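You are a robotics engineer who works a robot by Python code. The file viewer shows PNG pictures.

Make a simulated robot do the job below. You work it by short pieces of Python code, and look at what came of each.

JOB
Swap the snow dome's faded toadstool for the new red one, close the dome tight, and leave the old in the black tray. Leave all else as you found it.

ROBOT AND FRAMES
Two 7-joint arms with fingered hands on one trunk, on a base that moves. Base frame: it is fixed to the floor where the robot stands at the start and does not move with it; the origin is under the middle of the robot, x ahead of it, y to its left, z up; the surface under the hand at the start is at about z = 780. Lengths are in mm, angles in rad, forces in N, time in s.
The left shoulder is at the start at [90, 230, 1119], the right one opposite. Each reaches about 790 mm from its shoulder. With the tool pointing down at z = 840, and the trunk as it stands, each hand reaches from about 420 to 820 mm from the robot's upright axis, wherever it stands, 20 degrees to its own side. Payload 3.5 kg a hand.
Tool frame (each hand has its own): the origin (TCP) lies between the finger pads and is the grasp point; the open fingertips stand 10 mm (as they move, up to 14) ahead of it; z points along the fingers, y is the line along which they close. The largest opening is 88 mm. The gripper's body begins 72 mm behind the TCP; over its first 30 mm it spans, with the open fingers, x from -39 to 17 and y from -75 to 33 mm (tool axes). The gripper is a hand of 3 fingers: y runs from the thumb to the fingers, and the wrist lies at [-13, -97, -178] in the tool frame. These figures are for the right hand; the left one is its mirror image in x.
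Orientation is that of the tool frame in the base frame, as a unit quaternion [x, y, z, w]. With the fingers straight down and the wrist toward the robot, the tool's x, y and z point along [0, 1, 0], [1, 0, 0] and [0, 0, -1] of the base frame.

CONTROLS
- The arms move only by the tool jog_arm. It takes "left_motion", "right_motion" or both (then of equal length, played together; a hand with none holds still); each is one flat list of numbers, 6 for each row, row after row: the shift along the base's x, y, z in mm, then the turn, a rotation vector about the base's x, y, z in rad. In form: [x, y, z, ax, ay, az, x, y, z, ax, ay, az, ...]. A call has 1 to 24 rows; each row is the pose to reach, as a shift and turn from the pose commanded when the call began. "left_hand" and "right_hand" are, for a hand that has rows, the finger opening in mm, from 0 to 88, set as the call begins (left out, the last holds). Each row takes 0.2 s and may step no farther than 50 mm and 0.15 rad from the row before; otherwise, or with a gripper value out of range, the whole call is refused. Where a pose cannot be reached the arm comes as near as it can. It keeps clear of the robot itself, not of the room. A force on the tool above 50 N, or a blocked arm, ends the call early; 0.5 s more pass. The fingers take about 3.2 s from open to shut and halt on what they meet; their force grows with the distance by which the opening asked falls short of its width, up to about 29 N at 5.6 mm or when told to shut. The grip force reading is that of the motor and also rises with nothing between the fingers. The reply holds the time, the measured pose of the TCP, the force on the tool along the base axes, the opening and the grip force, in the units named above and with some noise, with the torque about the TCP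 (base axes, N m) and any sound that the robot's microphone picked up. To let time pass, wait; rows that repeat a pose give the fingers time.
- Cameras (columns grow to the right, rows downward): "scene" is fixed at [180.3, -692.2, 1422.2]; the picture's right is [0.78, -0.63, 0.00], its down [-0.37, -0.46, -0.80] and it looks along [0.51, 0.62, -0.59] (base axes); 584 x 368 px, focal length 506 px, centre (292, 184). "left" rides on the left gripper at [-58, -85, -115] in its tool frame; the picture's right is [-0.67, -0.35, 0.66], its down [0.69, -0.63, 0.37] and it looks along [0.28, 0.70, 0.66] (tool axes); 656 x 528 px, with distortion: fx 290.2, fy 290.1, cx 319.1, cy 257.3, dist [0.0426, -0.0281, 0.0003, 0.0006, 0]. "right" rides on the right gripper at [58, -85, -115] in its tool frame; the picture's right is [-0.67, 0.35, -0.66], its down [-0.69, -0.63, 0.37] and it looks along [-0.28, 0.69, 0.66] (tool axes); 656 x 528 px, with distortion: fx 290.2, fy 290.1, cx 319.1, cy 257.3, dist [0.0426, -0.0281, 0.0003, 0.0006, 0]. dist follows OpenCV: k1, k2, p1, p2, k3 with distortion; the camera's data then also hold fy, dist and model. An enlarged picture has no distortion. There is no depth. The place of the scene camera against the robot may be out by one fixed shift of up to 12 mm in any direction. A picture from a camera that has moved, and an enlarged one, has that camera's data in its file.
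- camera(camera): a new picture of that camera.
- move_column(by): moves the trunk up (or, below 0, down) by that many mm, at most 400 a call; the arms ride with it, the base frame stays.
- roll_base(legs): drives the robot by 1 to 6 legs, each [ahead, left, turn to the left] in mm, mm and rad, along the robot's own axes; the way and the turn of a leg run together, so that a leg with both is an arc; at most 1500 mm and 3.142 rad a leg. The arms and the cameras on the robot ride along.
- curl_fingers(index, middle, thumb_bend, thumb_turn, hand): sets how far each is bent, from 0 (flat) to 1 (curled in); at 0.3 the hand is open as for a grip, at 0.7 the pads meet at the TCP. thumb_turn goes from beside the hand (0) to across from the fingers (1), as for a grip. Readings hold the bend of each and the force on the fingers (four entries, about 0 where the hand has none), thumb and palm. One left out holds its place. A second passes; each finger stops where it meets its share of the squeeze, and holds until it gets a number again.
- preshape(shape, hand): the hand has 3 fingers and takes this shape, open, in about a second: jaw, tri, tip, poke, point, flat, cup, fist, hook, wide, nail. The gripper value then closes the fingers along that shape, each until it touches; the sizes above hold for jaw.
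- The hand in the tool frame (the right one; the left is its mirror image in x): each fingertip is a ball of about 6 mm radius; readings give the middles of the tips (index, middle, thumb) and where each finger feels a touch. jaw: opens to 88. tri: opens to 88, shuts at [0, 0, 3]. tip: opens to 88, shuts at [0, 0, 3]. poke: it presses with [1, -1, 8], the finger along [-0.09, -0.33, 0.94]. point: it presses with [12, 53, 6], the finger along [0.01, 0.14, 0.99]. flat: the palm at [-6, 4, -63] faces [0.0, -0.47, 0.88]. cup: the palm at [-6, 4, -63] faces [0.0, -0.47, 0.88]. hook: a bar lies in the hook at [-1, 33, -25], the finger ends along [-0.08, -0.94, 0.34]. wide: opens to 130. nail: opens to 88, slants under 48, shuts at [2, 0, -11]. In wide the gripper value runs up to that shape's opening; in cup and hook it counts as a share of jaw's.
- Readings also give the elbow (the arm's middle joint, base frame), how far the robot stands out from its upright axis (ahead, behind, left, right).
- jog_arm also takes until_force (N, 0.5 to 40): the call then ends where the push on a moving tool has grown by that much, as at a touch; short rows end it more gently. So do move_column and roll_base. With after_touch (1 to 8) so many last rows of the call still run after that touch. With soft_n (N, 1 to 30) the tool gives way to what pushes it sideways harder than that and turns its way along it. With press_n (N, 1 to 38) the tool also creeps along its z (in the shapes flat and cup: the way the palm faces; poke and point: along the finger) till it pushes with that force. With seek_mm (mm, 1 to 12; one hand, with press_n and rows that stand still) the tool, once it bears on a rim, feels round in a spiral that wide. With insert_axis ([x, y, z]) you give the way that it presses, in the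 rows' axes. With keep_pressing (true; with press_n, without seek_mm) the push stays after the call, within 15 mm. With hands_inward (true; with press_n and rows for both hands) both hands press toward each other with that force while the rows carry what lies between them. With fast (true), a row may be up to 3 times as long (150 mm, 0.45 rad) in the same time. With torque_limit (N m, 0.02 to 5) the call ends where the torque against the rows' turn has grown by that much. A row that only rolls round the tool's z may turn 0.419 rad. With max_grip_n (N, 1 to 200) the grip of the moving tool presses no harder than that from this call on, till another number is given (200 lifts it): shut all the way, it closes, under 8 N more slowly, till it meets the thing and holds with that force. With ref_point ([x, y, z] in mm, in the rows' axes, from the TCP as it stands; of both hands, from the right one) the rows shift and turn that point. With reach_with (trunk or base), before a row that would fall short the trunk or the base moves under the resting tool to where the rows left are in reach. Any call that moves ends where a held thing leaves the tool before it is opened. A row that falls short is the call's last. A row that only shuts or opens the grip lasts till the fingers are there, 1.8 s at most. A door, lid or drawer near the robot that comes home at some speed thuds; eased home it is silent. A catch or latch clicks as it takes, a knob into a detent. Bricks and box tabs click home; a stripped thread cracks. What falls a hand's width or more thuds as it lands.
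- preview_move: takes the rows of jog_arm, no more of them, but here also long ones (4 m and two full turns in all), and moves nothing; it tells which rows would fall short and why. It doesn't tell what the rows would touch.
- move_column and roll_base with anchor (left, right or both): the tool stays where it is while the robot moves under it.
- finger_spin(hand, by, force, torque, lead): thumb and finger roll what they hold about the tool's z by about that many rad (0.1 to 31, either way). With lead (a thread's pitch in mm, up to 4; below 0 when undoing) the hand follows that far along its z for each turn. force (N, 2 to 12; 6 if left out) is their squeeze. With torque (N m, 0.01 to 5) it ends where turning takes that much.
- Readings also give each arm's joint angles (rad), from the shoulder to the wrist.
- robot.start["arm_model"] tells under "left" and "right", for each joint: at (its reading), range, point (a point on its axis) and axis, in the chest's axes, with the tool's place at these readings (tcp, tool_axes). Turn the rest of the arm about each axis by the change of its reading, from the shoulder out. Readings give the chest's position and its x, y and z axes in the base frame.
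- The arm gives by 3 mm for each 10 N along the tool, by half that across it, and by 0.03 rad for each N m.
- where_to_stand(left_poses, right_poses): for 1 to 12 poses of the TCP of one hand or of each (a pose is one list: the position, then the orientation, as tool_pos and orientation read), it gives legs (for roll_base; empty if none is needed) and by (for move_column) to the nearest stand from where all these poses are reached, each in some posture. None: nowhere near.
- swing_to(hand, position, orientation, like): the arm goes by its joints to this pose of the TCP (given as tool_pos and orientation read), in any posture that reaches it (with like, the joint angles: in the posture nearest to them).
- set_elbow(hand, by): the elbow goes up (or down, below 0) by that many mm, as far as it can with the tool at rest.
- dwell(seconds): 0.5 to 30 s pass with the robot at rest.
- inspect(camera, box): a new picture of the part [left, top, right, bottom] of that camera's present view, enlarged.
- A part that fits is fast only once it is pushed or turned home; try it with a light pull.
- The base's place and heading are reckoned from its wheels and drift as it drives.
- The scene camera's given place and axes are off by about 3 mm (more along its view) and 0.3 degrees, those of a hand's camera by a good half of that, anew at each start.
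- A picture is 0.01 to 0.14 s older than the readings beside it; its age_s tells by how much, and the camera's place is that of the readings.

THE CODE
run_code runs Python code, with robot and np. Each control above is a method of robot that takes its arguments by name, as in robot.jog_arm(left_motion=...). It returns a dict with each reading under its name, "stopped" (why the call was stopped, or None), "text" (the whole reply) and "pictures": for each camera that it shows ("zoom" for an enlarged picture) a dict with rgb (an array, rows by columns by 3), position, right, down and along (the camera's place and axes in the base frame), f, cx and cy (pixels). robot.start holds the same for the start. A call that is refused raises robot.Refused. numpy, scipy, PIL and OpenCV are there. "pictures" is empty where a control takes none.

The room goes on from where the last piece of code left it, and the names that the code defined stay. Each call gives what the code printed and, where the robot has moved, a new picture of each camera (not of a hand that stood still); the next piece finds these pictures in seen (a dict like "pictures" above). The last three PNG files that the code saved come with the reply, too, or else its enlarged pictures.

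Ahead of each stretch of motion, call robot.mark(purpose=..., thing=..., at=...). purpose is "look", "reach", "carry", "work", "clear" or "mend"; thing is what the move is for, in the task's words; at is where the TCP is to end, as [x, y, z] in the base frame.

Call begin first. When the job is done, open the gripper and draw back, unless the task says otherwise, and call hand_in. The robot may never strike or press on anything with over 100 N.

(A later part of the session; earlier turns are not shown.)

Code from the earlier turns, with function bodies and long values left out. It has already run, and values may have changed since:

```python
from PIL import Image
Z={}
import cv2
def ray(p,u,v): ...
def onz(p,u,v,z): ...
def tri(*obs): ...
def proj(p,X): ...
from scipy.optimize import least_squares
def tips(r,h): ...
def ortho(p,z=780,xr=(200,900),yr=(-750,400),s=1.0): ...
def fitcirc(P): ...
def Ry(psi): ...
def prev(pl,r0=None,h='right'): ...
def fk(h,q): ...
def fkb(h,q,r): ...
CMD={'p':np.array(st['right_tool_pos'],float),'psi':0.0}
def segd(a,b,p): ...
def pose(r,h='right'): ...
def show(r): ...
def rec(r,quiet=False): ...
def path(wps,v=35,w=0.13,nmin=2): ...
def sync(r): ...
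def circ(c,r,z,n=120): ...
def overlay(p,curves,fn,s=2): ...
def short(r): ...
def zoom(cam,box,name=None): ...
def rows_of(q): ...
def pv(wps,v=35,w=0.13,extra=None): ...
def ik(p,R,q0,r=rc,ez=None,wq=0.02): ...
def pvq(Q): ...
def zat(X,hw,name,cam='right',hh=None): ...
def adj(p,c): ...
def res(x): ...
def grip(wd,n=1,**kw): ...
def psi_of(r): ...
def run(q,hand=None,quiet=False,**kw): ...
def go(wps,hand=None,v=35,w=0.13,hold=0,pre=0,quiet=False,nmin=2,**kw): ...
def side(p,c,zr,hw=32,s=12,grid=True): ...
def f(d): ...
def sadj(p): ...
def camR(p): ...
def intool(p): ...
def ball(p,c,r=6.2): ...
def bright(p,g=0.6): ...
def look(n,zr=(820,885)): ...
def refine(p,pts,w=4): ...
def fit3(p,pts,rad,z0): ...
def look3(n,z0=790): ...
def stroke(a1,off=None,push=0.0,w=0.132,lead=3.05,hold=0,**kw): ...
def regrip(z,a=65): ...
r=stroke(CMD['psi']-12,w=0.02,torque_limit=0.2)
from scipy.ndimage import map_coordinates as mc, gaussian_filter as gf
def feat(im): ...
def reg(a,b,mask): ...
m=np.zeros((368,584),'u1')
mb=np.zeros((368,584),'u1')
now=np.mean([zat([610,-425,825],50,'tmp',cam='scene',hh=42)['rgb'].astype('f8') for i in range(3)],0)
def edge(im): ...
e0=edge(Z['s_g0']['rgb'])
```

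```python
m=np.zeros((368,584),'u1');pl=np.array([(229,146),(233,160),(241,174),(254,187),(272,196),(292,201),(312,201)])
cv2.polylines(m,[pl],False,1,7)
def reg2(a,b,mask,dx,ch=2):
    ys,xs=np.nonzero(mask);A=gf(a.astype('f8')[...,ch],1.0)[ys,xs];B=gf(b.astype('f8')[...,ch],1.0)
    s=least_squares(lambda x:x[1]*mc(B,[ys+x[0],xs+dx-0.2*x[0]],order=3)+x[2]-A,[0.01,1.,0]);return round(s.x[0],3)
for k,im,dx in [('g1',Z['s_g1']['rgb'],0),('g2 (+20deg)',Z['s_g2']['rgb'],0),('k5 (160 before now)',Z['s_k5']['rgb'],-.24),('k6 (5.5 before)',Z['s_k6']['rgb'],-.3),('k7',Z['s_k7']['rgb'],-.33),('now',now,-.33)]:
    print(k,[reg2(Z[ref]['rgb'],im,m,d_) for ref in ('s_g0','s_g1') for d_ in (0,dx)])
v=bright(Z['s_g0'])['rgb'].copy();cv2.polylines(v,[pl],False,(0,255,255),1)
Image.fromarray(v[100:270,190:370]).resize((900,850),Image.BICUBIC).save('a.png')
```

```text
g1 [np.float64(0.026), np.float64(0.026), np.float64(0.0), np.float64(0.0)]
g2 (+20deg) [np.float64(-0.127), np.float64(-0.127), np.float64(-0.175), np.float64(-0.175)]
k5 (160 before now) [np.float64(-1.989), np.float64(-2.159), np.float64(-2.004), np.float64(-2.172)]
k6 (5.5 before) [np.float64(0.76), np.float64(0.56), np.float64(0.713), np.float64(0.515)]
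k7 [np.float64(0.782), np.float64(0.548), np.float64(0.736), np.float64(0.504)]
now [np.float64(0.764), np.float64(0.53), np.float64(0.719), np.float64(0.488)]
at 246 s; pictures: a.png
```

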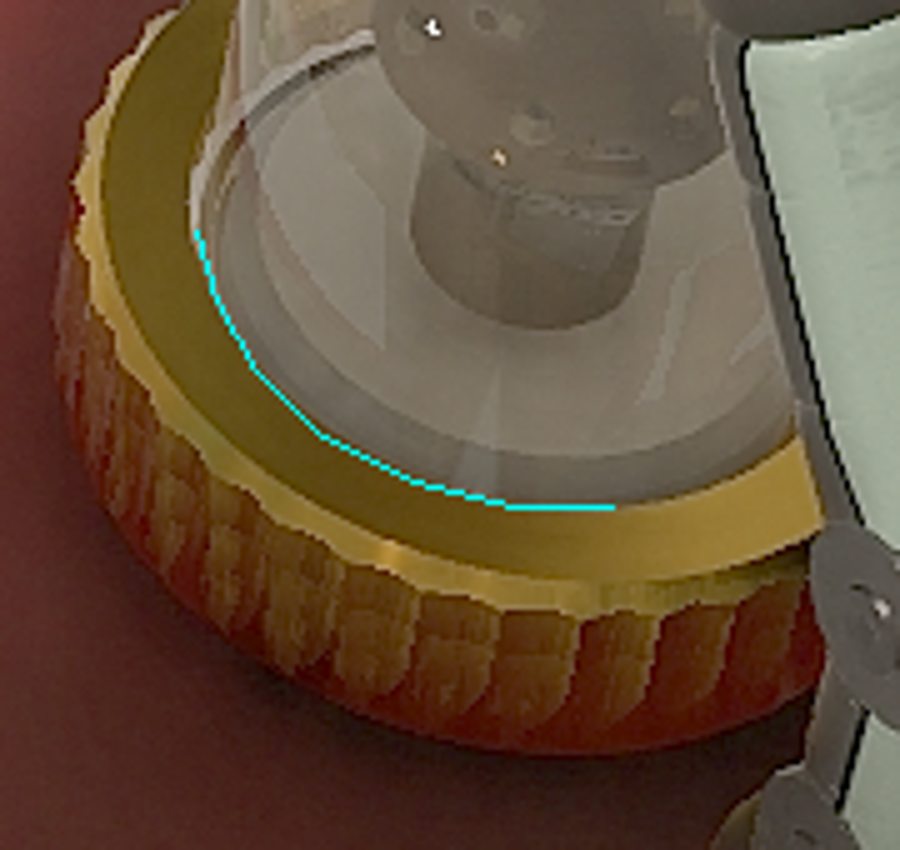

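```python
robot.mark(purpose='clear',thing="snow dome",at=[500,-350,1010])
a=CMD['psi'];p0=CMD['p'].copy()
wp=[([*p0[:2],870],a),([*p0[:2],905],a+3),([575,-400,975],-75),([500,-350,1010],-45)]
if pv(wp,v=25):
    r=go(wp,v=25,hand=88,pre=5,max_grip_n=200)
    zat([610,-425,835],60,'r_fin')
    zoom('scene',[350,278,455,344],'s_fin')
    zoom('left',[330,400,430,500],'l_fin')
```

```text
11 every row is in reach
t=251.4 stop=None p=[ 500.2 -349.1 1010.3] psi=-45.8 zax=[4. 2.] F=[-0.1, 0.6, 0.1] T=[0.02, 0.0, 0.0] w=86.1 gf=0.1
   ff [0.1, 0.0, 0.0, 0.0, 0.0, 0.0] tips [[5.0, 48.9, 1.7], [-9.0, 49.5, 2.7], [-0.1, -51.4, 0.8]] elbow [ 221.4 -499.5 1179.2] pen-forearm 241 q [1.606, 1.58, -1.162, 2.108, 1.888, -2.042, 2.367] chest [34.1, -1.5, 1098.1]
    {"right joints allow a turn about the tool's z of": [0.524, -2.443]}
at 251 s; pictures: scene, right, 476_zoom.png, 477_zoom.png, 478_zoom.png
```

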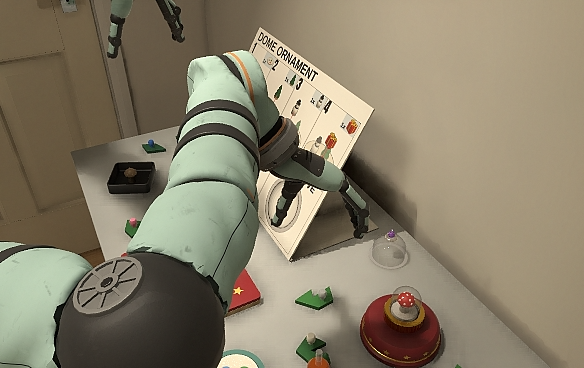

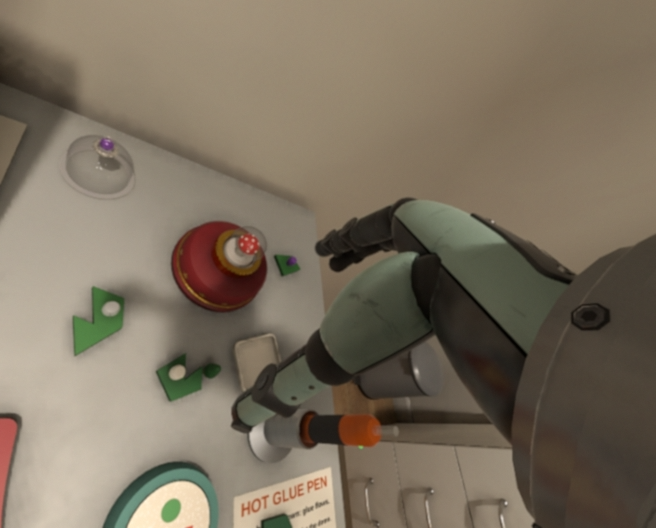

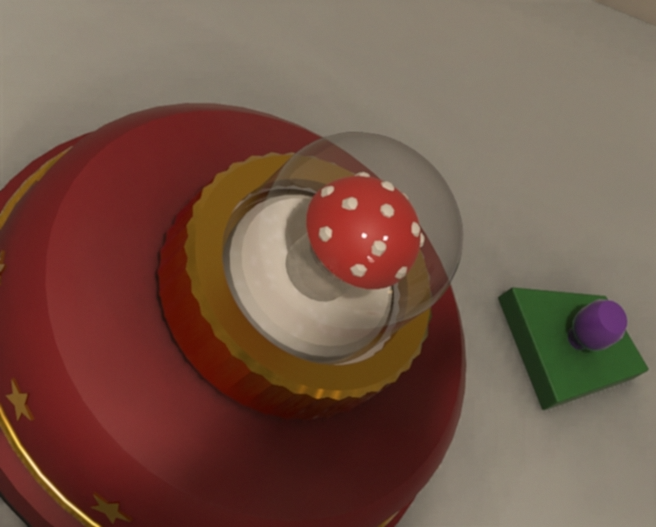

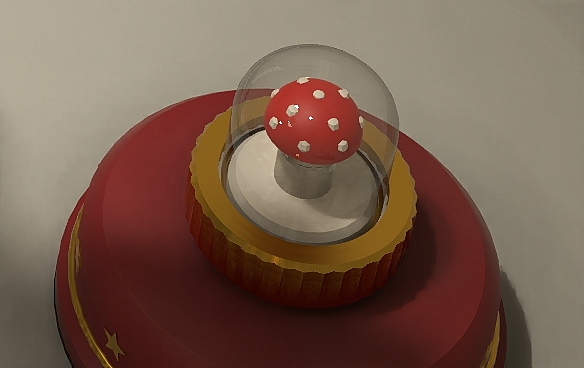

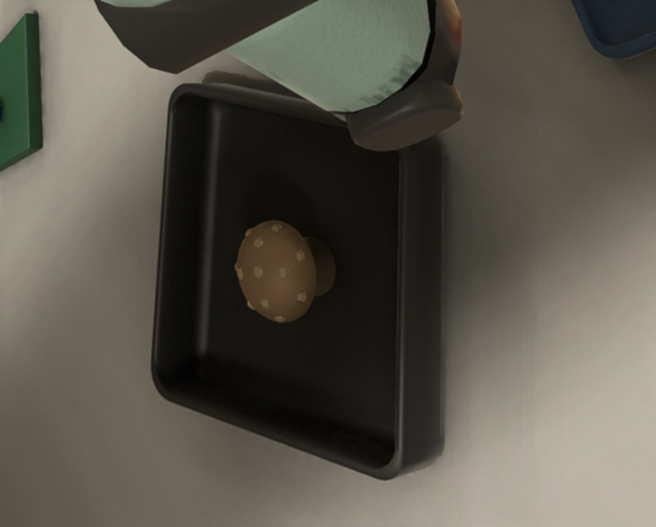

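Request:
hand_in()

```text
Handed in.
```

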